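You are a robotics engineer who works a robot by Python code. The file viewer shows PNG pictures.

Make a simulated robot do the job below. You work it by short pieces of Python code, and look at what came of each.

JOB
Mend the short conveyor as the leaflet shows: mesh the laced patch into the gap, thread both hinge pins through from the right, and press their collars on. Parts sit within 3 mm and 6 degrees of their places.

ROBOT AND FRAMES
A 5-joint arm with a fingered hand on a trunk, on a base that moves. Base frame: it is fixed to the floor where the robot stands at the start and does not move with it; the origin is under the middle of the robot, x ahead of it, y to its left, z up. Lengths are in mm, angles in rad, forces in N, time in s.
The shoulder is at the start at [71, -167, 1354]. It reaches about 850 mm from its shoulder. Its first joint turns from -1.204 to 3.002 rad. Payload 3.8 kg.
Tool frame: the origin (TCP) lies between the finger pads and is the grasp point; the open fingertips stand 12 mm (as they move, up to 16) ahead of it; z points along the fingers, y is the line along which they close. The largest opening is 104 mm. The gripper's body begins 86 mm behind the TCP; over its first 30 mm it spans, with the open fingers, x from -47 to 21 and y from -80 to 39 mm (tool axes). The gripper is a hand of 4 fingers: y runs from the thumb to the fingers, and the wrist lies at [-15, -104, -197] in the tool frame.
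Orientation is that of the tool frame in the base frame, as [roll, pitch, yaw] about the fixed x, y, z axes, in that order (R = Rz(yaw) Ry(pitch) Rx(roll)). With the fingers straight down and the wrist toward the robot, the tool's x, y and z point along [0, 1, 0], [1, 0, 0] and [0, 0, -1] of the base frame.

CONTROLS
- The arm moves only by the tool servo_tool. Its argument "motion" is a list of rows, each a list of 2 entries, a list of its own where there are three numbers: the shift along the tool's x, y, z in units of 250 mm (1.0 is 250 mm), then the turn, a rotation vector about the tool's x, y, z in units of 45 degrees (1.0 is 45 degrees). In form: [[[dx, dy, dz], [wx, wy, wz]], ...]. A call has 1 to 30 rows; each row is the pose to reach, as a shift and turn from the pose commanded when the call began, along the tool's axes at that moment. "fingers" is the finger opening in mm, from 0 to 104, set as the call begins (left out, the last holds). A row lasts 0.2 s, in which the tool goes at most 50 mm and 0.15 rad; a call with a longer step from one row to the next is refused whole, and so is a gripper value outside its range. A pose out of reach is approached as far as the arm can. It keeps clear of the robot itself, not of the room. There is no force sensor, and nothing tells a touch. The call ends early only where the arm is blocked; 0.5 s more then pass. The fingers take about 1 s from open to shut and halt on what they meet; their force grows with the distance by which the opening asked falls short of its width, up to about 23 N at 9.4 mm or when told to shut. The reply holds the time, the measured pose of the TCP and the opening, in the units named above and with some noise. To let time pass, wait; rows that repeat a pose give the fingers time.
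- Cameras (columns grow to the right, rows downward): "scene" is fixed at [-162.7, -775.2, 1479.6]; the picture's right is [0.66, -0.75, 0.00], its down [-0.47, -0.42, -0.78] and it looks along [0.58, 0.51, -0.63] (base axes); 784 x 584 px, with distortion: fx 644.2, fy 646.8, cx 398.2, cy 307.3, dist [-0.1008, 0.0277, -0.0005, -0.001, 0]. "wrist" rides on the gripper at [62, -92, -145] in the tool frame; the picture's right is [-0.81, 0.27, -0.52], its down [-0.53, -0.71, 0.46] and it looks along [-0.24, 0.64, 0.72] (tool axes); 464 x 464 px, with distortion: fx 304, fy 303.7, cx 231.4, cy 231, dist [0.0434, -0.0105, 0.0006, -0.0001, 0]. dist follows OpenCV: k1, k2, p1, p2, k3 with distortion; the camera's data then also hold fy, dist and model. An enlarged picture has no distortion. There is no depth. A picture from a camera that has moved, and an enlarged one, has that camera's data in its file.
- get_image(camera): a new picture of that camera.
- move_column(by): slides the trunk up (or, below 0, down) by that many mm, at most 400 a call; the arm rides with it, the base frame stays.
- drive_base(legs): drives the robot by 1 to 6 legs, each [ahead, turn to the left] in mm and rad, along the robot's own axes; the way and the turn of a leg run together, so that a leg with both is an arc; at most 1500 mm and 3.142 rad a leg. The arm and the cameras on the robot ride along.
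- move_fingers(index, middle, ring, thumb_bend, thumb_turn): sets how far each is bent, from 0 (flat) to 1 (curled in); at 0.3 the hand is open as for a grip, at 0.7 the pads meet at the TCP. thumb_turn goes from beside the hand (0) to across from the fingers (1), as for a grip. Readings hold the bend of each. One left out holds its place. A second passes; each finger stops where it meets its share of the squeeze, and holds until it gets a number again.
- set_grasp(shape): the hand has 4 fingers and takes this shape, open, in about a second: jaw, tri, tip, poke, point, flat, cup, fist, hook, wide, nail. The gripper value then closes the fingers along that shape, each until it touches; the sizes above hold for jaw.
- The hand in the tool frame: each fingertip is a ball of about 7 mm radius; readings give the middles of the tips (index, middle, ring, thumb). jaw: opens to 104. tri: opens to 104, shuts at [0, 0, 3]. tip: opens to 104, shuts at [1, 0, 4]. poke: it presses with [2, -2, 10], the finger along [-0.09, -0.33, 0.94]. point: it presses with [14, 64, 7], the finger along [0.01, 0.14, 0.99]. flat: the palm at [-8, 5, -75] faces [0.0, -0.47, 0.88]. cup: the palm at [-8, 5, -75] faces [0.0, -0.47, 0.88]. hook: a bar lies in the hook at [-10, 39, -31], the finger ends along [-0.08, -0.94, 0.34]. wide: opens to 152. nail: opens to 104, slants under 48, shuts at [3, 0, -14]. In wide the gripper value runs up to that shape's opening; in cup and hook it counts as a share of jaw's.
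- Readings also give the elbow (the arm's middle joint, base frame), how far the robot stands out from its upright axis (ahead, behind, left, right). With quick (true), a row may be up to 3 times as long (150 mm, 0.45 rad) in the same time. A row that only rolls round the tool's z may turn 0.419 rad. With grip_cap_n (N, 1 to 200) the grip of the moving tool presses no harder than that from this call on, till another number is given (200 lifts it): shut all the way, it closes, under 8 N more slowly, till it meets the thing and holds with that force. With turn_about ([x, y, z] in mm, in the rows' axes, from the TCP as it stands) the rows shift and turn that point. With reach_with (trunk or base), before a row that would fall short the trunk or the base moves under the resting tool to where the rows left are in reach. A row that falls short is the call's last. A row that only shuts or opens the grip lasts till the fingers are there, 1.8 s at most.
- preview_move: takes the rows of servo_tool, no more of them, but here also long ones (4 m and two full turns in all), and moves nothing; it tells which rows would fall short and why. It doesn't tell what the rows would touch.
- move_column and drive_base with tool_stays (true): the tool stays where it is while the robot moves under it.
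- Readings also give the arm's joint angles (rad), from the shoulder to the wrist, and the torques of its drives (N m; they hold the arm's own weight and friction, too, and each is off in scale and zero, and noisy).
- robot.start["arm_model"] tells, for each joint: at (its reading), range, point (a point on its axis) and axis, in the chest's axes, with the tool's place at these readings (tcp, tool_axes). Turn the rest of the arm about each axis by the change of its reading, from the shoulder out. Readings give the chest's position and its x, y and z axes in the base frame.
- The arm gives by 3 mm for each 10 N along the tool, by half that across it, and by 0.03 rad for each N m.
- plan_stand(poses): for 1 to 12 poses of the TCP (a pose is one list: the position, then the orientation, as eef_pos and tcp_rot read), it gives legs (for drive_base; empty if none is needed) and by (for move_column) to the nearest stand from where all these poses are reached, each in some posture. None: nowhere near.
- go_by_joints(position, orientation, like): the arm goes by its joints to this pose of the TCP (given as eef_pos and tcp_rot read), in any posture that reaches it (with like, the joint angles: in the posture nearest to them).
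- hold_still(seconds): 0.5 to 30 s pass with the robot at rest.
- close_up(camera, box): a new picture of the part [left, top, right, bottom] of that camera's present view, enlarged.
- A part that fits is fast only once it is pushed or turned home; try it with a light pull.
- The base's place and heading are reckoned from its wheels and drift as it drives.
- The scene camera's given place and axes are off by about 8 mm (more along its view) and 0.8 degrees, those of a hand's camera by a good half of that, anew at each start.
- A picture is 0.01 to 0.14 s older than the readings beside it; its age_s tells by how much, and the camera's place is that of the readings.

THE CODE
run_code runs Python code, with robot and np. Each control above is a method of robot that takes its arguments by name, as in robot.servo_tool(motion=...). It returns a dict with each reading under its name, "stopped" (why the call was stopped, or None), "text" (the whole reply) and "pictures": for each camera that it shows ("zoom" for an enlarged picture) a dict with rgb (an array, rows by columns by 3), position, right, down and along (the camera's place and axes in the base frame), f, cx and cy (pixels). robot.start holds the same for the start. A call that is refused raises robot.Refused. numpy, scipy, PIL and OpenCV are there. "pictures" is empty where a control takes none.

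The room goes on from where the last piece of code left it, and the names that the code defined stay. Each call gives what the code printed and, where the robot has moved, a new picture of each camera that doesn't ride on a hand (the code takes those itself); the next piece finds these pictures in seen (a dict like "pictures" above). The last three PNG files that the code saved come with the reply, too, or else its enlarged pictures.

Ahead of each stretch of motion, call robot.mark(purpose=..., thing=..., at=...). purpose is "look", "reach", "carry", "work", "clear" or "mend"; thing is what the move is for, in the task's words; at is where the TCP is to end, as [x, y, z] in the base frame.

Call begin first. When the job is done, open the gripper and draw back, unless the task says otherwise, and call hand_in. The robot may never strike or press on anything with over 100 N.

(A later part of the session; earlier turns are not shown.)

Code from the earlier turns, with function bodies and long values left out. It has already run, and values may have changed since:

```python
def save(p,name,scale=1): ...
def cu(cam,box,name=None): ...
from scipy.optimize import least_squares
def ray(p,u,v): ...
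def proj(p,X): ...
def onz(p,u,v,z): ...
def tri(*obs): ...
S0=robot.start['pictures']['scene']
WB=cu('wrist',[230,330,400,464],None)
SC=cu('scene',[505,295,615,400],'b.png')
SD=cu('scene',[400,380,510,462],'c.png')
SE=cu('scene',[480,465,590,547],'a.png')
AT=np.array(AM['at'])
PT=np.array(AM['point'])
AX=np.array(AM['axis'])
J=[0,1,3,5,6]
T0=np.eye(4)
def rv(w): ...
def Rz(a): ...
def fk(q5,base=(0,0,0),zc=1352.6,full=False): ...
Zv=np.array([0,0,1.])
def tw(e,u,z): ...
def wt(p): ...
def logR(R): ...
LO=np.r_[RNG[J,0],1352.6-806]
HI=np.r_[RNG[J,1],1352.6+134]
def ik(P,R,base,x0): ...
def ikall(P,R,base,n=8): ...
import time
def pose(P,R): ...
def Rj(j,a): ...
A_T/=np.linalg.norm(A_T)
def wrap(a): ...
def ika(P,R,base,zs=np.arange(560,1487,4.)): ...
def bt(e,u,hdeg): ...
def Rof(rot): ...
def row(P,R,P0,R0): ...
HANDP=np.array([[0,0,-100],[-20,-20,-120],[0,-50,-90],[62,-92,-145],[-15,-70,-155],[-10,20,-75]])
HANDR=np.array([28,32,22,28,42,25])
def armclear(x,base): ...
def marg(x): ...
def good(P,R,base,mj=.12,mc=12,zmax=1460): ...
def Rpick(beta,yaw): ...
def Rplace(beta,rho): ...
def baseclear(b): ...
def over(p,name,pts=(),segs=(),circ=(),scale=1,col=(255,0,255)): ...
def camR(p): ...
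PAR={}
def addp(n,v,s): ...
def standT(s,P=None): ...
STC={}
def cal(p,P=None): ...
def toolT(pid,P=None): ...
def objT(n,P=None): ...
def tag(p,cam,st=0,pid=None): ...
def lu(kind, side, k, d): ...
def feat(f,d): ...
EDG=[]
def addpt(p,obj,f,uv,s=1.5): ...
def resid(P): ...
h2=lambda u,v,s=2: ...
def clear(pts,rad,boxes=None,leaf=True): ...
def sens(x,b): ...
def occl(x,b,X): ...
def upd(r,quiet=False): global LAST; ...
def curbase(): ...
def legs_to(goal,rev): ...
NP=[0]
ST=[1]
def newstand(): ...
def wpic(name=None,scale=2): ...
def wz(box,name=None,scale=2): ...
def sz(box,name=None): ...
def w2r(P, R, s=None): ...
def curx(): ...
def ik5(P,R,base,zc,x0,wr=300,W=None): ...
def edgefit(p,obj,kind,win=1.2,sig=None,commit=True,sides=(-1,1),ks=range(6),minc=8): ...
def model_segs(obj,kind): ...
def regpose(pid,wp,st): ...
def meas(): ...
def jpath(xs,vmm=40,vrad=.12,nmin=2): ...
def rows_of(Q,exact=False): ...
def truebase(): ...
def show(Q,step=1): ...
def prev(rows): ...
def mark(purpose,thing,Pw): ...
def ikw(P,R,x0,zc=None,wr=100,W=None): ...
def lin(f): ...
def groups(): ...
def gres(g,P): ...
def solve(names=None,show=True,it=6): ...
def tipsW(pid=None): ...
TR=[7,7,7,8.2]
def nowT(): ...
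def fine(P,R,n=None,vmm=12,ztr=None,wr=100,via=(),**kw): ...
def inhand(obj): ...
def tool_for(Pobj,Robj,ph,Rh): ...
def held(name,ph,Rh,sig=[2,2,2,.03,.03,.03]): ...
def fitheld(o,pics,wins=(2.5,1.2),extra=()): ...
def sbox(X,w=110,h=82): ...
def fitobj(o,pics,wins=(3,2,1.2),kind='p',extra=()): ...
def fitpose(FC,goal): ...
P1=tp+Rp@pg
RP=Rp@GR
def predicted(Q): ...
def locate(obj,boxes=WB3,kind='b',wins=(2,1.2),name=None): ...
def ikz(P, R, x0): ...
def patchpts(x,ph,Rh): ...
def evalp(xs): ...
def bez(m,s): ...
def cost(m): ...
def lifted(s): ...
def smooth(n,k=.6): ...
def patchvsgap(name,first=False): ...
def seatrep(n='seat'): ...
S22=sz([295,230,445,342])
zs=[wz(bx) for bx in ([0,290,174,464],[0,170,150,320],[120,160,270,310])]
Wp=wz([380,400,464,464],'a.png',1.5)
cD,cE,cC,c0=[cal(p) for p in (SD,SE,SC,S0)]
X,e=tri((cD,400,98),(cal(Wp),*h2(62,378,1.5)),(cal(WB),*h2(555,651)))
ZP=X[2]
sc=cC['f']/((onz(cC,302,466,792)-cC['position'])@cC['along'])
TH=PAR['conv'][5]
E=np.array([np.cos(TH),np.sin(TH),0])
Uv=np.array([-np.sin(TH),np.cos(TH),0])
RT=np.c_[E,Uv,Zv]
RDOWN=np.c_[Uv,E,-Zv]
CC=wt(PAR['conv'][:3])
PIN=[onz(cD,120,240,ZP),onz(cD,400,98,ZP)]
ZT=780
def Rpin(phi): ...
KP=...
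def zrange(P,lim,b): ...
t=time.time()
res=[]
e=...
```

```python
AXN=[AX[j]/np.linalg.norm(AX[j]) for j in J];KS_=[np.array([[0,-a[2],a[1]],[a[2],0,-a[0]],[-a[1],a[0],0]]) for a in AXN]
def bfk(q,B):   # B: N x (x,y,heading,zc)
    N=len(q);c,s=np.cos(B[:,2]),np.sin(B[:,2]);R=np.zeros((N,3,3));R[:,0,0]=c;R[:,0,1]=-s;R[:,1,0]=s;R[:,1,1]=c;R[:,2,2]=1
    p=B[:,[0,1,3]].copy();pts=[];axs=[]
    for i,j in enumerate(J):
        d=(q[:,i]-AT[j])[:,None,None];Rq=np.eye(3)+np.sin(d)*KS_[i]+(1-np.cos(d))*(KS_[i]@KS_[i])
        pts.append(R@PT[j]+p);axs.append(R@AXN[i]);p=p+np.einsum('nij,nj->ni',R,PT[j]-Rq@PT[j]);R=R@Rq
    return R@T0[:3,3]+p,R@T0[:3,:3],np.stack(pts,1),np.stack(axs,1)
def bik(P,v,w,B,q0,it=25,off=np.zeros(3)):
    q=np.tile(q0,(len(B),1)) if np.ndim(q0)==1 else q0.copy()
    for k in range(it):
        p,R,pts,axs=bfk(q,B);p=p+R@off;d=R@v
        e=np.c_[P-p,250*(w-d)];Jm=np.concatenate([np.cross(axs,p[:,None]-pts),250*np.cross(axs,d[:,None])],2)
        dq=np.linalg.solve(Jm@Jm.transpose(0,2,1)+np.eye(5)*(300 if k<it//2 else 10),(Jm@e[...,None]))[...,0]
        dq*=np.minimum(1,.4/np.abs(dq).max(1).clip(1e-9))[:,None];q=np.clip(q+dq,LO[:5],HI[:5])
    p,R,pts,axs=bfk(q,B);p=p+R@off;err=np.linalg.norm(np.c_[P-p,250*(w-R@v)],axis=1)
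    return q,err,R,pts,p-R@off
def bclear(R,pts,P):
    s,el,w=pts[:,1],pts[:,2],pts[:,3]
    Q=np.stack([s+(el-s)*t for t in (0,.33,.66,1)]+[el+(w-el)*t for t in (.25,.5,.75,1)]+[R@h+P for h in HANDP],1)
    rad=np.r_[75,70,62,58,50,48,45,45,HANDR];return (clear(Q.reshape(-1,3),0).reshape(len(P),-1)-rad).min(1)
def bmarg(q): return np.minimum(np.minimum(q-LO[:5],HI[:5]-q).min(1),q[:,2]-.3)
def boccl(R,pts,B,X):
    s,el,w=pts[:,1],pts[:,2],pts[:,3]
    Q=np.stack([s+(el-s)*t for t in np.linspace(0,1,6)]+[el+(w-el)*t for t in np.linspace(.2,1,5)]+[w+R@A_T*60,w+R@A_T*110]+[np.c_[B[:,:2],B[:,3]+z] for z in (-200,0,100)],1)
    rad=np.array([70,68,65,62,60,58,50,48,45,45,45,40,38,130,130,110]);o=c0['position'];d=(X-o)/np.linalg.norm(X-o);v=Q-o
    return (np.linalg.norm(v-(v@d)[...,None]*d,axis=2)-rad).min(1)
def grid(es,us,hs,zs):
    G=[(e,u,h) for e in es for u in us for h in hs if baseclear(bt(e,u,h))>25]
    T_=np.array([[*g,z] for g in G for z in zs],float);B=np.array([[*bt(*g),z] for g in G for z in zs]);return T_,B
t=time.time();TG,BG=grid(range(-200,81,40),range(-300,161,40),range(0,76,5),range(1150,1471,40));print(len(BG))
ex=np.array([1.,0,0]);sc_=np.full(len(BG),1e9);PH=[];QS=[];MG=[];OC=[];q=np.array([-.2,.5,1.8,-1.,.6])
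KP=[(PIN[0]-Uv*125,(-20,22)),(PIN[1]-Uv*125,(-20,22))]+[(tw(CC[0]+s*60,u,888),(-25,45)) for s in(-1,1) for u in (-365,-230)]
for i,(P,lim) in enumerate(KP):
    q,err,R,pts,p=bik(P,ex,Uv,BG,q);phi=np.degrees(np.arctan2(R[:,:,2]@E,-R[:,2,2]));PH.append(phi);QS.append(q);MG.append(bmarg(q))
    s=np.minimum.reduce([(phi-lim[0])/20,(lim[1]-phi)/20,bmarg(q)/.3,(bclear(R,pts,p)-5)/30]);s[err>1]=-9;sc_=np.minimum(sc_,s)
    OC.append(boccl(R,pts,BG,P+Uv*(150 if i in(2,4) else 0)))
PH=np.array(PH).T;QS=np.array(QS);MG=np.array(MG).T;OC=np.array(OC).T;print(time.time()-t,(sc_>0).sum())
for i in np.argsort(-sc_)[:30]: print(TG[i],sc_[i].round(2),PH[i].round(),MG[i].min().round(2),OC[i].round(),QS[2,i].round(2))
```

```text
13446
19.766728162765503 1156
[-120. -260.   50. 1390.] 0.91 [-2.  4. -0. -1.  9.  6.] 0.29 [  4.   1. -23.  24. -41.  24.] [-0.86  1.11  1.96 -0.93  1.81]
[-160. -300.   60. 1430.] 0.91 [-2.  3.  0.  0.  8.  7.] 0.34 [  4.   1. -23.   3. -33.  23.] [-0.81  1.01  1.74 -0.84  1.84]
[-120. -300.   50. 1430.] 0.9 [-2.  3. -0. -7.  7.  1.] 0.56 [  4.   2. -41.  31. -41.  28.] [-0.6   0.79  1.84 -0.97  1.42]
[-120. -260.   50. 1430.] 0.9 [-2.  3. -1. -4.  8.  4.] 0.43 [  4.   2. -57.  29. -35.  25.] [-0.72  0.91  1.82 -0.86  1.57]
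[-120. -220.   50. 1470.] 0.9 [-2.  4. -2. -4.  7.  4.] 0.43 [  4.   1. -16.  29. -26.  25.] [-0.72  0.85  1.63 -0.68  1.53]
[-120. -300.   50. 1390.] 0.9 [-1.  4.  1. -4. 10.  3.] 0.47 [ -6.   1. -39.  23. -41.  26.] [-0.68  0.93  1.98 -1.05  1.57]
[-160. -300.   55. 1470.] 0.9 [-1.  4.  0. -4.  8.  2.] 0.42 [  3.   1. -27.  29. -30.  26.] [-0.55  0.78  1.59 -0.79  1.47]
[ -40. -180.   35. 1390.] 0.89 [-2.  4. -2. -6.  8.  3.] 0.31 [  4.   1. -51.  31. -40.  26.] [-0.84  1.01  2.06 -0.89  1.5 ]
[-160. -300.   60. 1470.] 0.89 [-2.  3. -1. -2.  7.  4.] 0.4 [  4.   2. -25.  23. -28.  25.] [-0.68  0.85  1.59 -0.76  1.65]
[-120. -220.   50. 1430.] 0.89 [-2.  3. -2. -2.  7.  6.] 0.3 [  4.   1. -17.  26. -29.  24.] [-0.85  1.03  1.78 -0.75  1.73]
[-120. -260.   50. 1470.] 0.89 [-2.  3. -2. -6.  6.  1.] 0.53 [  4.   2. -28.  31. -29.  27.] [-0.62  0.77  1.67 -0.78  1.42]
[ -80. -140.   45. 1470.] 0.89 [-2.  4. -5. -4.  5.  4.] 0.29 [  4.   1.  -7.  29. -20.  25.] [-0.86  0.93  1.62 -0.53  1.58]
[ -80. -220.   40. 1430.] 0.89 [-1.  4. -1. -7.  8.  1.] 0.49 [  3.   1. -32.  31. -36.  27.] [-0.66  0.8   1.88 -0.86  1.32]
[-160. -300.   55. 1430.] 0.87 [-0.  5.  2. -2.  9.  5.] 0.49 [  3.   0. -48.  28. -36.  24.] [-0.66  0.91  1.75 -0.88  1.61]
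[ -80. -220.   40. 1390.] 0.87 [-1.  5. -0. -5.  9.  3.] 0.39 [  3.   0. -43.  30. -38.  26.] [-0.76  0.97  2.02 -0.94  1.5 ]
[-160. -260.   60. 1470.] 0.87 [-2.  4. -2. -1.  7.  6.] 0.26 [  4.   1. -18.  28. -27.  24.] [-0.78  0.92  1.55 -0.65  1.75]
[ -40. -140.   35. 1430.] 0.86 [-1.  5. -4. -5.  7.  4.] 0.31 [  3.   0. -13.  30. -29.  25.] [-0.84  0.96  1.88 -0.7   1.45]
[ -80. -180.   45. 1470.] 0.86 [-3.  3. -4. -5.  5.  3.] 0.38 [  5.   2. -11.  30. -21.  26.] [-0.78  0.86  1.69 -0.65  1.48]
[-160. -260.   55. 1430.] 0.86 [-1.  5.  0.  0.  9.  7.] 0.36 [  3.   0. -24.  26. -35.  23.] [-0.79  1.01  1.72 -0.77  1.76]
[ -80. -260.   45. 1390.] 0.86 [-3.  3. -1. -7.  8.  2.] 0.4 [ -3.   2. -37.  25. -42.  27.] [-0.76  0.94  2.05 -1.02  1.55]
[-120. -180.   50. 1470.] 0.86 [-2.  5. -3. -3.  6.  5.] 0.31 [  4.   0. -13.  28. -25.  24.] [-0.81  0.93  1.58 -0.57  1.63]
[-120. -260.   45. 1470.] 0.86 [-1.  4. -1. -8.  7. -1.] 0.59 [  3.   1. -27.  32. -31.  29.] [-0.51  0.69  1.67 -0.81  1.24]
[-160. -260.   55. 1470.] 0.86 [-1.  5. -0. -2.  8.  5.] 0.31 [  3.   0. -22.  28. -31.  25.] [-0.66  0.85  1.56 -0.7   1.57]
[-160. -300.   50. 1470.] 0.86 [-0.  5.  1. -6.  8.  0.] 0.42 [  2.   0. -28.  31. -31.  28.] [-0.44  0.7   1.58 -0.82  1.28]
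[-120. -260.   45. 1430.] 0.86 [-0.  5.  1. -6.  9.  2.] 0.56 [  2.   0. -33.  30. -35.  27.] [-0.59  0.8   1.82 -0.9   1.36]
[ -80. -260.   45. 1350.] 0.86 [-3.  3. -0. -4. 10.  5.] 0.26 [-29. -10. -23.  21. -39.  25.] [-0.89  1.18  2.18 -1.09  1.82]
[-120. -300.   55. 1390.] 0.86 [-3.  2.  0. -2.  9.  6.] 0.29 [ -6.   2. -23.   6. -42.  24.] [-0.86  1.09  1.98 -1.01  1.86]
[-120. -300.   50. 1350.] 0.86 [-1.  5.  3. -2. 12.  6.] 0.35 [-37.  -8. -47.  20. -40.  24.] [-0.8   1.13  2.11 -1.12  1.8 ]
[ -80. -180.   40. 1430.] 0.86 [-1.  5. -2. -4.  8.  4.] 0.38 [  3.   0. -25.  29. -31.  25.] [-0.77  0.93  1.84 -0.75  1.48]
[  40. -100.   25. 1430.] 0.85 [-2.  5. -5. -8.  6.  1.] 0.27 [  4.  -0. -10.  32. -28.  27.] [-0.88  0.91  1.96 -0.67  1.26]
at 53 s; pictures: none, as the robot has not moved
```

```python
print('wall',wt(onz(cC,312,0,ZT)),wt(onz(cC,783,335,ZT)),'C2',wt(onz(cC,372,108,792.5)),'frame end',wt(onz(cC,148,174,ZT)))
print('roller bolt',[wt(onz(cC,97,53,z)).round() for z in (830,835,840)],'belt seam',wt(onz(c0,434,222,892)))
C1=onz(cC,302,466,792.5)*[1,1,0]+[0,0,788];C2=onz(cC,372,108,792.5)*[1,1,0]+[0,0,788]
HF=np.array([[8,22,-10,8.5],[10,33,-28,9.5],[12,28,-63,13],[-10,28,-25,9.5],[-28,28,-28,9.5],[-28,5,-28,8.5],[-10,28,-63,13],[-32,28,-65,13],[0,-27,-16,11],[0,-38,-50,13],[0,-45,-85,18],[-12,0,-95,34],[-15,-35,-120,34],[-15,-70,-152,42],[62,-92,-145,25]],float)
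BOX=[(200,815,-1500,1500,0,ZT),(238,698,-228,0,0,858),(215,720,-214,-13,0,894),(802,2000,-1500,1500,0,2500),(402,513,-502,-338,0,ZT+28)]
def bclear2(R,pts,P):
    s,el,w=pts[:,1],pts[:,2],pts[:,3]
    Q=np.stack([s+(el-s)*t for t in (0,.33,.66,1)]+[el+(w-el)*t for t in (.25,.5,.75,1)]+[R@h+P for h in HF[:,:3]],1)
    rad=np.r_[np.array([75,70,62,58,50,48,45,45])+15,HF[:,3]];return (clear(Q.reshape(-1,3),0).reshape(len(P),-1)-rad).min(1)
for beta in (0,15,25,35,45):
    o_=[]
    for y in range(-180,180,15):
        R=Rpick(np.radians(beta),np.radians(y));o_.append(int((clear(HF[:,:3]@R.T+C2,HF[:,3])).min()))
    print(beta,dict(zip(range(-180,180,15),o_)))
```

```text
wall [ 797.956 -188.533  780.   ] [ 797.219 -380.618  780.   ] C2 [ 760.525 -249.411  792.5  ] frame end [ 692.869 -224.651  780.   ]
roller bolt [array([ 672., -216.,  830.]), array([ 667., -220.,  835.]), array([ 662., -225.,  840.])] belt seam [661.863 -23.373 892.   ]
0 {-180: -45, -165: -19, -150: -12, -135: -8, -120: -4, -105: -2, -90: -1, -75: -6, -60: -11, -45: -13, -30: -13, -15: -9, 0: -15, 15: -33, 30: -48, 45: -60, 60: -68, 75: -72, 90: -75, 105: -88, 120: -94, 135: -92, 150: -83, 165: -67}
15 {-180: -80, -165: -53, -150: -21, -135: -11, -120: -10, -105: -14, -90: -10, -75: -6, -60: -6, -45: -1, -30: 0, -15: 5, 0: 1, 15: 3, 30: -14, 45: -32, 60: -48, 75: -61, 90: -75, 105: -97, 120: -111, 135: -117, 150: -113, 165: -101}
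25 {-180: -100, -165: -73, -150: -39, -135: -17, -120: -14, -105: -25, -90: -25, -75: -25, -60: -25, -45: -9, -30: -8, -15: -3, 0: -4, 15: 5, 30: 5, 45: -14, 60: -35, 75: -55, 90: -75, 105: -102, 120: -121, 135: -131, 150: -131, 165: -120}
35 {-180: -117, -165: -89, -150: -53, -135: -24, -120: -18, -105: -38, -90: -47, -75: -47, -60: -47, -45: -24, -30: -20, -15: -10, 0: -5, 15: 0, 30: 3, 45: 2, 60: -23, 75: -48, 90: -75, 105: -107, 120: -130, 135: -143, 150: -145, 165: -136}
45 {-180: -129, -165: -101, -150: -64, -135: -34, -120: -22, -105: -35, -90: -72, -75: -72, -60: -70, -45: -36, -30: -27, -15: -23, 0: -11, 15: -3, 30: 0, 45: 0, 60: -12, 75: -43, 90: -75, 105: -110, 120: -136, 135: -152, 150: -156, 165: -148}
at 53 s; pictures: none, as the robot has not moved
```

```python
BOX=[(200,815,-1500,1500,0,ZT),(238,695,-228,0,0,858),(270,668,-214,-13,0,894),(798,2000,-1500,1500,0,2500),(402,513,-502,-338,0,ZT+28)]
def clear(pts,rad,boxes=None,leaf=True):
    p=np.atleast_2d(pts)@RT;m=np.full(len(p),1e9)
    for b in (BOX if boxes is None else boxes):
        lo=np.array(b[0::2]);hi=np.array(b[1::2])
        d=np.maximum(lo-p,p-hi);m=np.minimum(m,np.linalg.norm(np.maximum(d,0),axis=1)+np.minimum(d.max(1),0))
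    for ec in (270,667):
        d=np.c_[np.hypot(p[:,0]-ec,p[:,2]-836)-56,np.abs(p[:,1]+113.5)-100];m=np.minimum(m,np.linalg.norm(np.maximum(d,0),axis=1)+np.minimum(d.max(1),0))
    if leaf:
        dl=np.maximum.reduce([-( (p[:,0]-587)*0.883-(p[:,2]-ZT)*0.47), 35-p[:,1], p[:,2]-1055]);m=np.minimum(m,dl)
    return m-rad
for beta in (10,15,20,25,30,35):
    print(beta,{y:int((clear(HF[:,:3]@Rpick(np.radians(beta),np.radians(y)).T+C2,HF[:,3])).min()) for y in range(-60,61,10)})
t=time.time();TG,BG=grid(range(-40,201,40),range(-420,101,40),range(-10,91,10),range(1070,1400,40));print(len(BG))
be=np.radians(22);cv=np.array([np.sin(be),0,np.cos(be)])
RES={}
for nm,C in (('C1',C1),('C2',C2)):
    best=np.full(len(BG),-9.);bq=np.zeros((len(BG),5));by_=np.zeros(len(BG));bc=np.zeros(len(BG))
    for q0_ in ([0,.8,1.2,-.8,.5],[0.3,1.2,1.2,-.5,-.5],[-.5,1.4,1.2,0,1.5],[.6,.3,1.,-1.2,-1.]):
        q,err,R,pts,p=bik(C,cv,-Zv,BG,np.array(q0_),it=24);cl=bclear2(R,pts,p);s=np.minimum(bmarg(q)/.25,cl/10);s[err>1]=-9
        yw=np.degrees(np.arctan2(-R[:,:,1]@E,R[:,:,1]@Uv));k=s>best;best[k]=s[k];bq[k]=q[k];by_[k]=yw[k];bc[k]=cl[k]
    RES[nm]=(best,bq,by_,bc)
print(time.time()-t)
s=RES['C2'][0];print((s>0).sum())
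for i in np.argsort(-s)[:30]: print(TG[i],s[i].round(2),RES['C2'][1][i].round(2),RES['C2'][2][i].round(),RES['C2'][3][i].round(),'C1',RES['C1'][0][i].round(2),RES['C1'][2][i].round())
```

```text
10 {-60: -9, -50: -9, -40: -9, -30: -7, -20: -4, -10: 0, 0: 4, 10: -5, 20: -17, 30: -29, 40: -40, 50: -50, 60: -59}
15 {-60: -6, -50: -6, -40: -5, -30: -3, -20: 0, -10: 2, 0: 0, 10: 1, 20: -5, 30: -18, 40: -30, 50: -42, 60: -52}
20 {-60: -15, -50: -10, -40: -2, -30: 0, -20: 2, -10: -2, 0: -3, 10: 1, 20: 6, 30: -6, 40: -20, 50: -33, 60: -46}
25 {-60: -25, -50: -20, -40: -1, -30: -1, -20: -1, -10: -7, 0: -5, 10: 1, 20: 5, 30: 4, 40: -10, 50: -25, 60: -39}
30 {-60: -36, -50: -27, -40: -10, -30: -9, -20: -6, -10: -11, 0: -5, 10: 2, 20: 4, 30: 4, 40: -1, 50: -17, 60: -33}
35 {-60: -47, -50: -33, -40: -18, -30: -17, -20: -12, -10: -12, 0: -5, 10: 1, 20: 3, 30: 3, 40: 3, 50: -10, 60: -27}
7182
15.839898824691772
152
[  80. -220.   40. 1070.] 0.55 [-0.75  1.99  1.48  0.58  0.89] 16.0 6.0 C1 -9.0 0.0
[   0. -180.   50. 1070.] 0.55 [-0.82  1.81  0.96  0.96  0.83] 16.0 6.0 C1 -9.0 0.0
[  40.   20.   50. 1070.] 0.54 [-0.9   1.58  0.44  1.47  0.59] 16.0 6.0 C1 -9.0 0.0
[ -40. -260.   70. 1110.] 0.53 [-0.84  1.54  0.59  1.09  0.83] 16.0 5.0 C1 -9.0 0.0
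[  40. -300.   50. 1070.] 0.53 [-0.77  1.94  1.34  0.6   0.97] 16.0 5.0 C1 -9.0 0.0
[   0. -100.   50. 1070.] 0.53 [-0.85  1.72  0.74  1.16  0.75] 16.0 5.0 C1 -9.0 0.0
[  40.  -60.   40. 1070.] 0.52 [-0.84  1.82  0.96  1.06  0.72] 15.0 5.0 C1 -9.0 0.0
[ 200. -260.   70. 1350.] 0.51 [-0.9   1.02  1.36  0.33  0.31] 15.0 5.0 C1 -1.98 -114.0
[ -40. -300.   70. 1110.] 0.5 [-0.84  1.59  0.69  0.98  0.88] 15.0 5.0 C1 -9.0 0.0
[  40. -100.   40. 1070.] 0.5 [-0.81  1.86  1.08  0.95  0.77] 15.0 5.0 C1 -9.0 0.0
[   0. -100.   60. 1110.] 0.46 [-0.88  1.51  0.52  1.29  0.65] 17.0 5.0 C1 -9.0 0.0
[  80. -260.   50. 1150.] 0.42 [-0.83  1.77  1.45  0.44  0.82] 14.0 4.0 C1 -9.0 0.0
[ -40. -220.   70. 1110.] 0.42 [-0.85  1.49  0.49  1.17  0.8 ] 14.0 4.0 C1 -9.0 0.0
[   0. -300.   60. 1110.] 0.41 [-0.83  1.74  1.05  0.77  0.88] 17.0 4.0 C1 -9.0 0.0
[ 200. -100.   80. 1390.] 0.39 [-0.8   0.71  0.46  1.06  0.15] 14.0 4.0 C1 0.07 19.0
[ -40. -420.   90. 1150.] 0.38 [-0.81  1.36  0.41  1.    0.93] 13.0 4.0 C1 -9.0 0.0
[   0. -140.   50. 1070.] 0.37 [-0.84  1.77  0.85  1.08  0.77] 17.0 4.0 C1 -9.0 0.0
[  40.  -20.   50. 1110.] 0.36 [-0.91  1.58  0.63  1.29  0.57] 17.0 4.0 C1 -9.0 0.0
[ -40. -340.   80. 1150.] 0.36 [-0.83  1.42  0.56  0.98  0.87] 13.0 4.0 C1 -9.0 0.0
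[ -40. -220.   60. 1070.] 0.35 [-0.83  1.7   0.73  1.04  0.9 ] 13.0 4.0 C1 -9.0 0.0
[  40.  -20.   40. 1070.] 0.35 [-0.85  1.78  0.86  1.13  0.71] 13.0 3.0 C1 -9.0 0.0
[ 160. -220.   80. 1390.] 0.34 [-0.8   0.84  0.82  0.7   0.29] 13.0 3.0 C1 0.43 30.0
[ -40. -300.   80. 1150.] 0.34 [-0.83  1.37  0.45  1.08  0.83] 13.0 3.0 C1 -9.0 0.0
[   0. -220.   60. 1150.] 0.32 [-0.85  1.59  0.94  0.82  0.79] 13.0 3.0 C1 -9.0 0.0
[   0. -220.   50. 1070.] 0.31 [-0.8   1.85  1.08  0.8   0.93] 13.0 3.0 C1 -9.0 0.0
[  80. -140.   30. 1070.] 0.31 [-0.76  2.11  1.71  0.02  1.38] -22.0 3.0 C1 -9.0 0.0
[   0.  -60.   40. 1110.] 0.31 [-0.83  1.8   1.19  0.4   1.19] -22.0 3.0 C1 -9.0 0.0
[  40. -180.   40. 1110.] 0.3 [-0.83  1.97  1.56  0.02  1.36] -22.0 3.0 C1 -9.0 0.0
[   0. -180.   40. 1070.] 0.3 [-0.83  2.05  1.41  0.18  1.45] -22.0 3.0 C1 -9.0 0.0
[ -40. -340.   70. 1110.] 0.3 [-0.83  1.63  0.8   0.84  0.96] 12.0 3.0 C1 -9.0 0.0
at 53 s; pictures: none, as the robot has not moved
```

```python
t=time.time();TG,BG=grid(range(-200,41,40),range(-220,201,40),range(10,71,5),range(1190,1471,40));print(len(BG))
sc_=np.full(len(BG),1e9);PH=[];QS=[];MG=[];OC=[];q=np.array([-.5,.8,1.6,-.7,1.2])
KP=[(PIN[0]-Uv*125,(-20,24)),(PIN[1]-Uv*125,(-20,24))]+[(tw(CC[0]+s*60,u,888),(-25,45)) for s in(-1,1) for u in (-350,-230)]
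for i,(P,lim) in enumerate(KP):
    q,err,R,pts,p=bik(P,ex,Uv,BG,q);phi=np.degrees(np.arctan2(R[:,:,2]@E,-R[:,2,2]));PH.append(phi);QS.append(q);MG.append(bmarg(q))
    s=np.minimum.reduce([(phi-lim[0])/12,(lim[1]-phi)/12,bmarg(q)/.3,(bclear2(R,pts,p)+2)/15]);s[err>1]=-9;sc_=np.minimum(sc_,s)
    OC.append(boccl(R,pts,BG,P+Uv*(138 if i in(2,4) else 0)))
PH=np.array(PH).T;QS=np.array(QS);MG=np.array(MG).T;OC=np.array(OC).T;print(time.time()-t,(sc_>0).sum())
be=np.radians(25);q,err,R,pts,p=bik(C1,np.array([np.sin(be),0,np.cos(be)]),-Zv,BG,np.array([-.3,.6,1.2,-.6,.3]));c1=np.where(err<1,np.minimum(bmarg(q)/.3,bclear2(R,pts,p)/10),-9)
s2=np.minimum(sc_,(OC[:,[2,4]].min(1)+15)/25)
for i in np.argsort(-s2)[:30]: print(TG[i],sc_[i].round(2),PH[i].round(),MG[i].min().round(2),OC[i].round(),QS[2,i].round(2),c1[i].round(2))
```

```text
7776
13.206581830978394 106
[  40.  -20.   30. 1470.] 0.02 [-1.  7. -9. -7.  3.  3.] 0.18 [ 3. -1.  8. 31. -9. 26.] [-0.97  0.95  1.67 -0.39  1.41] 0.45
[ -40.  -60.   40. 1470.] 0.01 [-1.  7. -8. -5.  4.  4.] 0.17 [  3.  -2.   4.  30. -12.  25.] [-0.95  0.98  1.59 -0.4   1.58] -9.0
[   0.  -60.   35. 1470.] -0.01 [-2.  5. -8. -6.  3.  3.] 0.22 [  4.  -0.   5.  31. -11.  26.] [-0.93  0.93  1.68 -0.46  1.45] -9.0
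[  40.  -60.   30. 1470.] -0.02 [-2.  4. -8. -8.  3.  1.] 0.24 [  4.   1.   5.  32. -10.  27.] [-0.91  0.87  1.76 -0.51  1.31] 0.52
[ -40. -100.   40. 1470.] -0.02 [-2.  4. -7. -5.  4.  3.] 0.27 [  5.   1.   1.  30. -14.  26.] [-0.88  0.92  1.67 -0.53  1.5 ] -9.0
[   0.  -20.   35. 1470.] -0.03 [-0.  9. -9. -6.  3.  3.] 0.08 [  2.  -3.   8.  31. -10.  26.] [-0.99  1.    1.59 -0.34  1.53] -9.0
[   0. -100.   35. 1470.] -0.04 [-3.  3. -7. -8.  3.  1.] 0.29 [  5.   2.   2.  32. -11.  27.] [-0.86  0.85  1.76 -0.58  1.35] 0.27
[ -40. -140.   40. 1470.] -0.04 [-3.  3. -6. -7.  4.  2.] 0.35 [  5.   2.  -2.  31. -14.  27.] [-0.8   0.83  1.74 -0.64  1.39] -9.0
[ -80. -100.   45. 1470.] 0.0 [-1.  7. -6. -4.  5.  5.] 0.13 [  4.  -1.  -0.  29. -16.  25.] [-0.91  0.97  1.57 -0.45  1.63] -9.0
[  40. -100.   30. 1470.] -0.04 [ -3.   3.  -7. -10.   3.  -1.] 0.31 [  5.   2.   3.  33. -10.  29.] [-0.84  0.77  1.83 -0.63  1.2 ] 0.52
[  40.   20.   25. 1430.] -0.05 [  1.  10. -12.  -5.   4.   6.] 0.04 [  1.  -3.  16.  30. -15.  24.] [-1.12  1.25  1.72 -0.34  1.65] 0.52
[-120. -180.   55. 1470.] -0.05 [-4.  3. -5. -3.  4.  5.] 0.25 [  6.   2.  -2.  29. -15.  24.] [-0.89  0.96  1.58 -0.56  1.77] -9.0
[ -40. -180.   40. 1470.] -0.05 [-4.  2. -5. -9.  4. -1.] 0.44 [  6.   3. -10.  33. -16.  29.] [-0.71  0.73  1.79 -0.76  1.28] -9.0
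[ -80. -100.   45. 1430.] -0.06 [ -4.   3. -11.  -3.   4.   6.] 0.03 [  6.   1.  12.  28. -12.  24.] [-1.13  1.25  1.7  -0.46  1.96] -9.0
[   0. -140.   35. 1470.] -0.06 [ -4.   2.  -6. -10.   3.  -1.] 0.37 [  6.   3.  -2.  33. -13.  29.] [-0.78  0.74  1.82 -0.7   1.24] 0.52
[ -80. -140.   45. 1430.] -0.06 [-4.  3. -7. -3.  5.  6.] 0.15 [  6.   2.   1.  28. -16.  24.] [-1.    1.13  1.79 -0.62  1.81] -9.0
[ -40.  -60.   45. 1470.] -0.06 [ -4.   5. -12.  -7.   0.   2.] 0.07 [ 6.  0. 14. 31. -1. 26.] [-1.05  1.02  1.56 -0.35  1.73] -9.0
[  40. -140.   30. 1470.] -0.07 [ -4.   2.  -7. -14.   3.  -4.] 0.38 [  6.   3.  -4.  36. -14.  32.] [-0.77  0.65  1.89 -0.74  1.08] 0.52
[  40.  -20.   35. 1470.] -0.07 [ -4.   3. -13. -10.  -1.   0.] 0.08 [ 6.  2. 19. 33.  5. 28.] [-1.07  1.    1.65 -0.36  1.55] 0.47
[   0.  -20.   30. 1430.] 0.03 [ -0.   8. -10.  -4.   5.   6.] 0.08 [  2.  -2.  10.  29. -17.  24.] [-1.07  1.21  1.74 -0.42  1.67] 0.52
[-120. -220.   55. 1470.] -0.06 [-4.  2. -4. -3.  5.  4.] 0.35 [  6.   3.  -7.  28. -17.  25.] [-0.8   0.89  1.64 -0.68  1.67] -9.0
[ -40. -140.   40. 1430.] -0.07 [-4.  2. -6. -5.  4.  4.] 0.22 [  7.   3.   0.  30. -15.  25.] [-0.93  1.02  1.89 -0.71  1.61] 0.52
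[ -40. -100.   40. 1430.] -0.07 [ -4.   2. -10.  -4.   3.   5.] 0.09 [  7.   3.   9.  29. -11.  25.] [-1.06  1.16  1.81 -0.57  1.78] 0.52
[ -80. -140.   50. 1470.] -0.08 [-5.  2. -8. -5.  3.  4.] 0.21 [ 7.  3.  4. 30. -9. 26.] [-0.94  0.96  1.63 -0.53  1.71] -9.0
[   0.  -60.   35. 1430.] -0.08 [ -5.   2. -12.  -6.   2.   4.] 0.03 [ 7.  3. 17. 30. -5. 25.] [-1.12  1.21  1.81 -0.5   1.76] 0.52
[ -80. -140.   45. 1470.] -0.02 [-2.  4. -5. -4.  5.  4.] 0.32 [  4.   1.  -4.  29. -17.  25.] [-0.83  0.91  1.65 -0.58  1.54] -9.0
[   0. -100.   35. 1430.] -0.09 [-5.  2. -9. -6.  3.  3.] 0.15 [  7.   3.   7.  31. -10.  26.] [-1.    1.06  1.9  -0.65  1.59] 0.52
[ -80. -180.   50. 1470.] -0.09 [-5.  1. -6. -5.  3.  3.] 0.3 [  7.   4.  -1.  30. -11.  26.] [-0.85  0.89  1.69 -0.65  1.62] -9.0
[  40.  -60.   30. 1430.] -0.09 [ -5.   2. -11.  -7.   2.   3.] 0.08 [ 7.  3. 14. 31. -5. 26.] [-1.07  1.11  1.9  -0.57  1.58] 0.52
[  40.  -20.   25. 1430.] 0.03 [-0.  7. -9. -4.  5.  6.] 0.12 [  2.  -2.   8.  30. -17.  24.] [-1.03  1.14  1.83 -0.48  1.52] 0.52
at 53 s; pictures: none, as the robot has not moved
```

```python
t=time.time();ZL=list(range(1070,1471,40));TG,BG=grid(range(-200,41,40),range(-220,201,40),range(0,61,5),ZL);print(len(BG))
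SCs=[];PH=[];QS=[];OC=[];MG=[];q=np.array([-.3,.8,1.6,-.7,1.])
KP=[(PIN[0]-Uv*125,(-18,26)),(PIN[1]-Uv*125,(-18,26))]+[(tw(CC[0]+s*60,u,888),(14 if u<-300 else 0,48)) for s in(-1,1) for u in (-350,-230)]
for i,(P,lim) in enumerate(KP):
    q,err,R,pts,p=bik(P,ex,Uv,BG,q if i!=2 else np.array([-.2,.6,1.6,-.7,.7]));phi=np.degrees(np.arctan2(R[:,:,2]@E,-R[:,2,2]));PH.append(phi);QS.append(q);MG.append(bmarg(q))
    cl=bclear2(R,pts,p)
    s=np.minimum.reduce([(phi-lim[0])/10,(lim[1]-phi)/10,bmarg(q)/.3,(cl-(0 if i<2 else -5))/10]);s[err>1]=-9
    oc=boccl(R,pts,BG,P+Uv*(138 if i in(2,4) else 0));OC.append(oc)
    if i in (2,4): s=np.minimum(s,(oc+10)/20)
    SCs.append(s)
n=len(ZL);SCs=np.array(SCs).reshape(6,-1,n);PH=np.array(PH).reshape(6,-1,n);OC=np.array(OC).reshape(6,-1,n);QS=np.array(QS).reshape(6,-1,n,5)
parts=[SCs[0],SCs[1],np.minimum(SCs[2],SCs[3]),np.minimum(SCs[4],SCs[5])];tot=np.minimum.reduce([p.max(1) for p in parts]);print(time.time()-t)
for i in np.argsort(-tot)[:25]:
    k=[p[i].argmax() for p in parts];kk=[k[0],k[1],k[2],k[2],k[3],k[3]]
    print(TG[i*n,:3],tot[i].round(2),[ZL[a] for a in k],[int(PH[j,i,kk[j]]) for j in range(6)],[int(OC[j,i,kk[j]]) for j in range(6)],QS[2,i,k[2]].round(2))
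```

```text
10692
17.241849422454834
[-120.  100.   20.] 0.01 [1230, 1150, 1470, 1350] [5, 4, 21, 15, 32, 27] [-1, 0, 4, 24, 16, 20] [-0.26  0.78  0.81  0.33  0.92]
[-160. -140.   25.] -0.02 [1230, 1190, 1270, 1110] [12, 3, 16, 12, 35, 32] [-2, 1, -9, 23, 23, 22] [-0.52  1.16  2.08 -0.89  1.4 ]
[-120.  140.   30.] -0.02 [1270, 1150, 1470, 1350] [11, 2, 16, 7, 22, 16] [-2, 1, -10, 24, -8, 19] [-0.31  0.85  0.46  0.54  1.09]
[-120. -140.   20.] -0.04 [1230, 1190, 1230, 1150] [13, 1, 18, 10, 34, 23] [-1, 3, -5, 23, 22, 19] [-0.52  1.21  2.27 -1.01  1.4 ]
[-40. 180.  15.] -0.05 [1230, 1150, 1430, 1350] [6, 5, 17, 10, 31, 23] [-1, 0, -8, 23, 14, 19] [-0.49  0.95  0.94  0.37  1.09]
[-40. -60.   5.] -0.05 [1190, 1150, 1430, 1230] [14, 2, 22, 10, 37, 30] [-1, 2, 7, 23, 26, 21] [-0.38  0.48  1.66 -0.25  0.52]
[-120.  140.   20.] -0.05 [1230, 1110, 1430, 1350] [14, 3, 20, 14, 39, 28] [-1, 1, 1, 24, 29, 20] [-0.35  0.91  0.87  0.32  1.06]
[-80. 180.  20.] -0.05 [1230, 1110, 1430, 1310] [12, 1, 17, 10, 26, 19] [-2, 3, -6, 23, 1, 19] [-0.43  0.94  0.78  0.44  1.12]
[-40. -20.  10.] -0.05 [1270, 1190, 1470, 1390] [12, 1, 17, 11, 30, 22] [-2, 3, -6, 23, 10, 19] [-0.4   0.59  1.47 -0.15  0.67]
[-160.  100.   30.] -0.06 [1270, 1150, 1470, 1350] [12, 5, 17, 11, 27, 22] [-2, 0, -7, 23, 3, 19] [-0.28  0.84  0.6   0.39  1.07]
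[-40. -20.   0.] -0.06 [1150, 1110, 1350, 1270] [12, 4, 29, 31, 47, 47] [-1, 0, 18, 30, 40, 34] [-0.41  0.64  1.83 -0.26  0.64]
[  40. -100.    0.] -0.06 [1190, 1150, 1470, 1390] [11, 1, 25, 25, 37, 37] [-2, 3, 13, 27, 26, 26] [-0.48  0.27  1.62 -0.05  0.27]
[-40.  60.   5.] -0.07 [1230, 1150, 1430, 1310] [15, 2, 25, 22, 38, 36] [0, 2, 13, 26, 27, 25] [-0.38  0.71  1.37  0.08  0.75]
[-40.  20.   5.] -0.07 [1230, 1150, 1470, 1310] [15, 4, 27, 21, 37, 35] [0, 0, 16, 25, 26, 24] [-0.31  0.55  1.27  0.15  0.58]
[-120. -100.   15.] -0.08 [1190, 1150, 1230, 1270] [15, 6, 20, 17, 32, 20] [-1, 0, 2, 24, 16, 19] [-0.48  1.17  2.2  -0.87  1.3 ]
[   0. -100.    0.] -0.09 [1150, 1110, 1430, 1310] [17, 5, 28, 28, 41, 41] [0, 0, 16, 29, 32, 29] [-0.43  0.29  1.71 -0.14  0.3 ]
[-200. -140.   30.] -0.09 [1230, 1190, 1310, 1270] [10, 4, 15, 13, 27, 21] [-2, 0, -11, 23, 4, 19] [-0.49  1.1   1.87 -0.77  1.38]
[ 0. 20.  5.] -0.09 [1270, 1190, 1470, 1350] [12, 0, 22, 17, 32, 30] [-2, 4, 5, 24, 16, 21] [-0.43  0.6   1.41  0.03  0.64]
[-80. -20.  10.] -0.09 [1230, 1150, 1470, 1310] [15, 6, 22, 14, 34, 29] [0, -1, 6, 23, 22, 21] [-0.29  0.55  1.34 -0.06  0.62]
[-40. -20.   5.] -0.09 [1230, 1150, 1430, 1230] [17, 3, 23, 18, 37, 36] [0, 1, 10, 24, 25, 25] [-0.39  0.57  1.58 -0.15  0.61]
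[ 0. 60.  0.] -0.09 [1230, 1150, 1470, 1270] [17, 1, 37, 31, 39, 40] [0, 3, 31, 31, 28, 28] [-0.27  0.53  1.06  0.51  0.53]
[ 0. 20.  0.] -0.1 [1230, 1150, 1470, 1270] [17, 2, 34, 31, 39, 41] [0, 2, 26, 31, 29, 29] [-0.33  0.49  1.24  0.33  0.49]
[-120. -180.   25.] -0.1 [1230, 1190, 1230, 1150] [10, 6, 16, 5, 31, 18] [-2, -1, -9, 24, 14, 19] [-0.54  1.2   2.33 -1.13  1.45]
[ 40. -60.   0.] -0.1 [1230, 1150, 1470, 1350] [12, 6, 25, 25, 36, 36] [-2, -1, 13, 27, 24, 25] [-0.48  0.38  1.57 -0.    0.38]
[-160.   20.   15.] -0.1 [1190, 1110, 1390, 1270] [18, 5, 24, 21, 39, 35] [0, 0, 12, 25, 29, 25] [-0.28  0.8   1.38 -0.13  0.9 ]
at 53 s; pictures: none, as the robot has not moved
```

```python
ZL=list(range(1110,1471,40))
for st in [(0,-60,0),(0,-140,0),(-30,-20,5),(30,-120,5),(30,-180,0),(20,-60,10),(-60,-100,10)]:
    B=np.array([[*bt(*st),z] for z in ZL]);print(st,round(baseclear(bt(*st))));q=np.array([-.3,.8,1.6,-.7,1.])
    for i,(P,lim) in enumerate(KP):
        q,err,R,pts,p=bik(P,ex,Uv,B,np.array([-.3,.6,1.6,-.5,.7]),it=40);phi=np.degrees(np.arctan2(R[:,:,2]@E,-R[:,2,2]));oc=boccl(R,pts,B,P+Uv*(138 if i in(2,4) else 0))
        print('  ',i,' '.join('%4d/%3d%s'%(a,c,'*' if m<.2 else ' ') if e<1 else '    -    ' for a,c,m,e in zip(phi,oc,bmarg(q),err)))
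print(ZL)
```

```text
(0, -60, 0) 186
   0     -         -       16/  0    21/  3    24/  6    27/ 10    31/ 15    38/ 24      -         -    
   1   28/  4    31/  7    32/ 10    34/ 12    37/ 16    40/ 21    47/ 30      -         -         -    
   2     -         -       17/ -5*   21/  2*   22/  5    22/  7    24/ 10    25/ 13    28/ 16    31/ 22 
   3     -         -         -       28/ 29*   26/ 28*   26/ 27    26/ 27    26/ 28    28/ 29    30/ 30 
   4   44/ 36    42/ 34    41/ 32    41/ 31    40/ 31    41/ 31    42/ 33    45/ 37    50/ 45      -    
   5   49/ 36*   46/ 34    44/ 32    43/ 30    42/ 29    41/ 29    42/ 30    44/ 31    47/ 34    55/ 42 
(0, -140, 0) 200
   0   22/  4*   23/  5*   24/  6    25/  7    26/  8    28/ 11    30/ 14    34/ 19    43/ 31      -    
   1   36/ 14    35/ 13    35/ 13    35/ 14    37/ 15    39/ 18    42/ 23    54/ 39      -         -    
   2     -         -         -       27/ 15*   26/ 14*   25/ 13    25/ 13    26/ 14    28/ 17    30/ 21 
   3     -         -         -         -       25/ 27*   25/ 27*   25/ 27*   26/ 28*   28/ 29*   31/ 30 
   4   48/ 43*   46/ 39    44/ 36    42/ 33    41/ 32    41/ 32    42/ 33    44/ 36    47/ 41      -    
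   5     -       45/ 33*   44/ 31*   42/ 30*   41/ 29*   41/ 29*   42/ 30    44/ 31    48/ 35      -    
(-30, -20, 5) 187
   0     -         -         -       14/ -1    19/  2    23/  5    27/  9    32/ 16      -         -    
   1     -       22/  0    27/  3    30/  7    32/ 10    35/ 14    41/ 21      -         -         -    
   2     -         -         -         -       13/-17    17/ -7    19/ -2    20/  1    22/  6    24/ 12 
   3     -         -         -       23/ 26*   21/ 25*   20/ 25    18/ 24    17/ 24    17/ 24    16/ 24 
   4   34/ 22    35/ 24    35/ 23    35/ 23    35/ 23    35/ 23    36/ 24    37/ 26    39/ 29    47/ 41 
   5   43/ 31*   40/ 28    37/ 26    35/ 24    33/ 23    31/ 22    30/ 21    28/ 21    28/ 20    28/ 20 
(30, -120, 5) 178
   0     -         -         -       11/ -2    13/ -1    15/ -1    16/  0    18/  1    21/  3    24/  7 
   1     -       18/ -3    21/ -1    22/ -1    23/  0    24/  0    25/  1    27/  3    30/  7      -    
   2     -         -         -         -       14/-15*   13/-17*   13/-18    13/-19    13/-19    13/-18 
   3     -         -         -         -         -         -         -      -46/ 63*  -46/ 64*  -45/ 64 
   4   37/ 26*   34/ 22*   32/ 15*   30/ 10    28/  5    26/  2    25/  0    25/ -2    24/ -2    25/ -2 
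   5     -         -         -         -         -      -35/ 55*  -35/ 61*  -35/ 61   -35/ 61   -35/ 61 
(30, -180, 0) 151
   0     -       22/  4*   22/  4*   22/  4    23/  5    24/  6    26/  8    29/ 12    34/ 19      -    
   1   34/ 11*   32/ 10    32/  9    32/  9    32/ 10    34/ 12    36/ 15    41/ 21      -         -    
   2     -         -         -         -       23/  8*   22/  6    22/  5    22/  7    24/ 11    26/ 14 
   3     -         -         -         -         -         -         -         -       23/ 26*   26/ 28*
   4   46/ 39*   43/ 34*   41/ 31    39/ 28    38/ 27    37/ 26    38/ 27    39/ 28    41/ 32    47/ 40 
   5     -         -         -         -         -       37/ 25*   37/ 26*   39/ 27*   42/ 30*   49/ 37 
(20, -60, 10) 193
   0     -         -         -         -        1/  1     7/ -2    11/ -2    13/ -1    16/  0    20/  3 
   1     -         -         -       11/ -3    15/ -4    18/ -3    20/ -2    22/  0    26/  2      -    
   2     -         -         -         -         -        3/-25     7/-29     8/-28     9/-26    10/-25 
   3     -         -         -         -       10/ 23*    7/ 24*    5/ 24     3/ 25     2/ 26     0/ 26 
   4     -         -         -       21/-10    22/ -9    22/ -9    22/ -9    21/ -9    22/ -9    22/ -8 
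   5     -       30/ 21*   26/ 20*   23/ 19    20/ 19    17/ 19    15/ 19    12/ 20    11/ 21     9/ 21 
(-60, -100, 10) 236
   0     -         -       11/ -2    16/  0    18/  1    19/  1    20/  3    22/  4    24/  6    29/ 12 
   1     -       25/  2    26/  3    27/  3    27/  4    28/  4    29/  5    31/  8    37/ 16*     -    
   2     -         -       16/ -9*   19/ -1*   18/ -3    18/ -5    17/ -7    16/ -9    16/-10    16/-10 
   3     -         -       14/ 23*   10/ 23*    7/ 24     4/ 25     1/ 26    -1/ 27    -3/ 28    -5/ 30 
   4   40/ 29    37/ 26    35/ 23    33/ 19    31/ 14    30/ 10    29/  7    28/  5    27/  3    27/  3 
   5   28/ 20    24/ 19    21/ 19    17/ 19    14/ 19    11/ 20     8/ 22     6/ 23     4/ 25     1/ 26 
[1110, 1150, 1190, 1230, 1270, 1310, 1350, 1390, 1430, 1470]
at 53 s; pictures: none, as the robot has not moved
```

```python
GS=bt(-30,-20,5)
q,err,R,pts,p=bik(PIN[0]-Uv*125,ex,Uv,np.array([[*GS,1290.]]),np.array([-.3,.6,1.6,-.5,.7]),it=40);print(q,err)
def armclear(x,base):
    p,R,pts,_=bfk(x[None,:5],np.array([[*base,x[5]]]));return bclear2(R,pts,p)[0]
x0=curx();P,R=nowT()
xa,e,w=ikw(P+Zv*45-E*5+Uv*8,R,x0,wr=40)
xt=np.array([-.3,.55,1.9,-.65,.62,x0[5]])
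xm=lambda s:(xa+(xt-xa)*s)+np.array([0,.10,.22,-.05,0,0])*np.sin(np.pi*s)
Q=jpath([xa,xm(.35),xm(.7),xt]);show(Q,2);rows=rows_of(Q);print(len(rows),prev(rows))
p,_=fk(xt[:5],(0,0,0),xt[5]);print(p,np.hypot(*p[:2]))
```

```text
[[-0.488  0.911  1.613 -0.136  0.954]] [0.]
[  -0.8     1.15    0.79    0.44    1.83 1420.5 ] [ 471. -117.  921.] z [-0.    0.19 -0.98] x [-0.11  0.98  0.19] clr 31
[  -0.92    1.25    0.82    0.56    1.96 1420.5 ] [ 465. -107.  948.] z [-0.11  0.24 -0.96] x [-0.14  0.96  0.25] clr 56
[  -0.89    1.23    0.91    0.51    1.91 1420.5 ] [460. -72. 935.] z [-0.12  0.26 -0.96] x [-0.19  0.94  0.28] clr 43
[  -0.82    1.19    1.11    0.35    1.76 1420.5 ] [452.   3. 914.] z [-0.08  0.27 -0.96] x [-0.31  0.91  0.28] clr 24
[  -0.73    1.12    1.34    0.15    1.55 1420.5 ] [441.  95. 907.] z [-0.    0.28 -0.96] x [-0.44  0.86  0.25] clr 77
[  -0.64    1.03    1.52   -0.04    1.35 1420.5 ] [428. 173. 915.] z [ 0.08  0.29 -0.95] x [-0.54  0.82  0.2 ] clr 133
[  -0.54    0.91    1.69   -0.23    1.13 1420.5 ] [414. 243. 931.] z [ 0.17  0.29 -0.94] x [-0.59  0.8   0.14] clr 146
[  -0.43    0.76    1.81   -0.43    0.9  1420.5 ] [402. 296. 945.] z [ 0.25  0.26 -0.93] x [-0.6   0.79  0.06] clr 160
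[  -0.33    0.61    1.88   -0.59    0.69 1420.5 ] [387. 339. 953.] z [ 0.28  0.22 -0.93] x [-0.6  0.8  0. ] clr 168
[  -0.3     0.55    1.9    -0.65    0.62 1420.5 ] [381. 354. 957.] z [ 0.29  0.2  -0.94] x [-0.61  0.79 -0.01] clr 171
18 every row is in reach
[ 460.622 -332.096  956.695] 567.855908802391
at 55 s; pictures: scene
```

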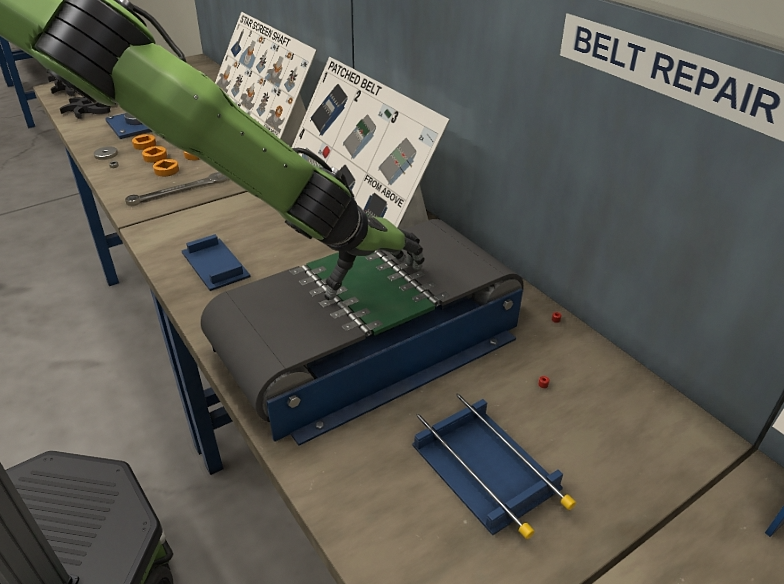

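```python
def liftpath(xa,xb,zfun,ss,wxy=.15,wo=(40,40,15),reg=25):
    out=[];tb=truebase()
    for s in ss:
        xq=xa+(xb-xa)*s;p0,r0=fk(xq[:5],tb,xq[5]);zt=zfun(s)
        def f(q):
            p,r=fk(q,tb,xq[5]);return np.r_[(p-p0)[:2]*wxy,p[2]-zt,logR(r@r0.T)*np.array(wo),(q-xq[:5])*reg]
        out.append(np.r_[least_squares(f,np.clip(xq[:5],LO[:5]+.05,HI[:5]-.05),bounds=(LO[:5]+.04,HI[:5]-.04)).x,xq[5]])
    return out
xt=np.array([-.42,.66,2.05,-.68,.72,x0[5]]);zt_=fk(xt[:5],truebase(),xt[5])[0][2]
xa,e,w=ikw(P+Zv*32-E*3+Uv*8,R,x0,wr=40);za=fk(xa[:5],truebase(),xa[5])[0][2]
Q=jpath([xa]+liftpath(xa,xt,lambda s:za+(zt_-za)*s**.6,[.25,.5,.75])+[xt]);show(Q,2);rows=rows_of(Q);pv=prev(rows);print(len(rows),pv)
p,_=fk(xt[:5],(0,0,0),xt[5]);print(p,np.hypot(*p[:2]))
def drive_to(goal,rev):
    # goal in true world; convert to the odometry frame
    Rs,ts=standT(ST[0]);g=Rs.T@(np.array([goal[0],goal[1],0])-ts);lg=legs_to((g[0],g[1],goal[2]-PAR['st%d'%ST[0]][2]),rev);print(lg);return lg
def godrive(lg):
    r=upd(robot.drive_base(legs=lg));Rs,ts=standT(ST[0]);a=PAR['st%d'%ST[0]][2];ST[0]+=1;b=curbase();c=np.array([b[0],b[1],0.]);STC[ST[0]]=c
    addp('st%d'%ST[0],[*(Rs@c+ts-c)[:2],a],[15,15,.03]);tb=truebase();print('stand',wt([tb[0],tb[1],0]).round(),np.degrees(tb[2]-TH).round(1));return r
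if pv.startswith('every') and min(fk(x[:5],truebase(),x[5])[0][2] for x in Q[2:])>925:
    mark('clear','laced patch',fk(xt[:5],truebase(),xt[5])[0])
    r=upd(robot.servo_tool(motion=rows,fingers=104),True)
    Wx=wpic()
    mark('reach','near hinge pin',PIN[0]-Uv*125)
    r=godrive(drive_to(GS,False))
```

```text
[  -0.82    1.15    0.81    0.42    1.84 1420.5 ] [ 468. -118.  920.] z [-0.01  0.19 -0.98] x [-0.1   0.98  0.19] clr 29
[  -0.89    1.25    0.88    0.47    1.91 1420.5 ] [476. -87. 942.] z [-0.08  0.21 -0.97] x [-0.17  0.96  0.22] clr 50
[  -0.87    1.31    1.01    0.44    1.79 1420.5 ] [491. -23. 953.] z [-0.07  0.19 -0.98] x [-0.37  0.91  0.2 ] clr 62
[  -0.83    1.32    1.18    0.35    1.66 1420.5 ] [482.  50. 952.] z [-0.05  0.2  -0.98] x [-0.52  0.83  0.2 ] clr 74
[  -0.76    1.3     1.41    0.14    1.55 1420.5 ] [470. 130. 955.] z [ 0.02  0.22 -0.98] x [-0.6   0.78  0.17] clr 132
[  -0.68    1.23    1.65   -0.12    1.39 1420.5 ] [448. 203. 968.] z [ 0.11  0.22 -0.97] x [-0.65  0.76  0.1 ] clr 183
[  -0.58    1.03    1.87   -0.4     1.17 1420.5 ] [405. 261. 971.] z [ 0.19  0.23 -0.96] x [-0.64  0.77  0.06] clr 188
[  -0.49    0.83    1.99   -0.58    0.92 1420.5 ] [375. 304. 977.] z [ 0.24  0.22 -0.94] x [-0.64  0.77  0.02] clr 193
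[  -0.42    0.66    2.05   -0.68    0.72 1420.5 ] [354. 337. 981.] z [ 0.27  0.22 -0.94] x [-0.64  0.76 -0.01] clr 196
17 every row is in reach
[ 429.569 -323.326  981.281] 537.6516573792017
[[0, -1.8955897003400985], [288.5132808987686, 0], [0, 1.1448504443159635]]
t 70.8 stop None tcp(e,u,z) [ 402.7 -328.2  981.5] rot [2.788, 0.006, 1.201] gap 104.2 
  q [-0.412, 0.653, 0.0, 2.046, 0.0, -0.682, 0.716] chest [-42.1, -9.0, 1420.4] base [-42.0, -10.9, -0.223] 
  tips [[5.5, 58.1, 2.4], [-11.3, 58.7, 4.0], [-28.0, 59.7, 0.5], [-0.5, -58.9, 1.5]] bend [0.3, 0.3, 0.3, 0.33, 0.97] tq [1.23, 6.43, 0.16, 5.7, 0.02, 0.64, 0.09]
stand [-50. -25.   0.] 1.5
at 71 s; pictures: scene
```

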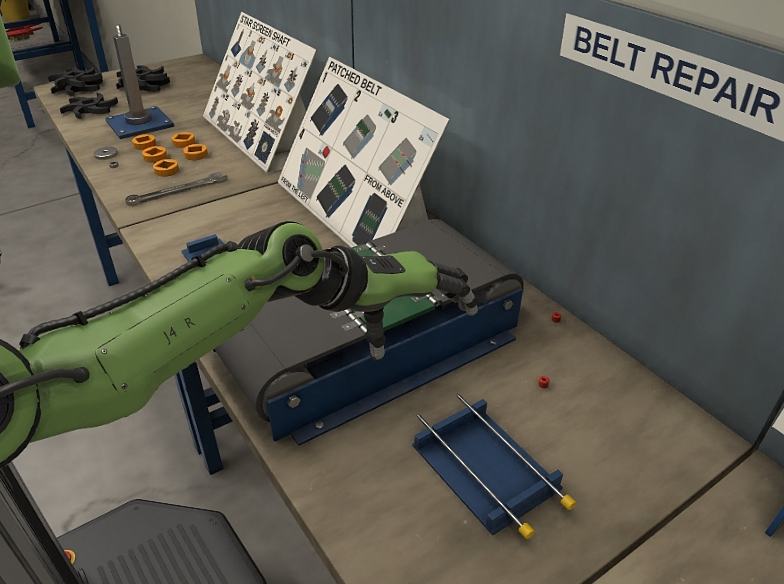

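```python
W24=wpic();over(cal(W24),'a.png',segs=model_segs('conv','b')+model_segs('seat','p')+[(p,p-Uv*229) for p in PIN],scale=2)
T=tipsW();S24=sz([360,265,490,362]);over(cal(S24),'b.png',circ=list(zip(T,TR)),pts=T);print(NP[0])
```

```text
24
at 71 s; pictures: a.png, b.png
```

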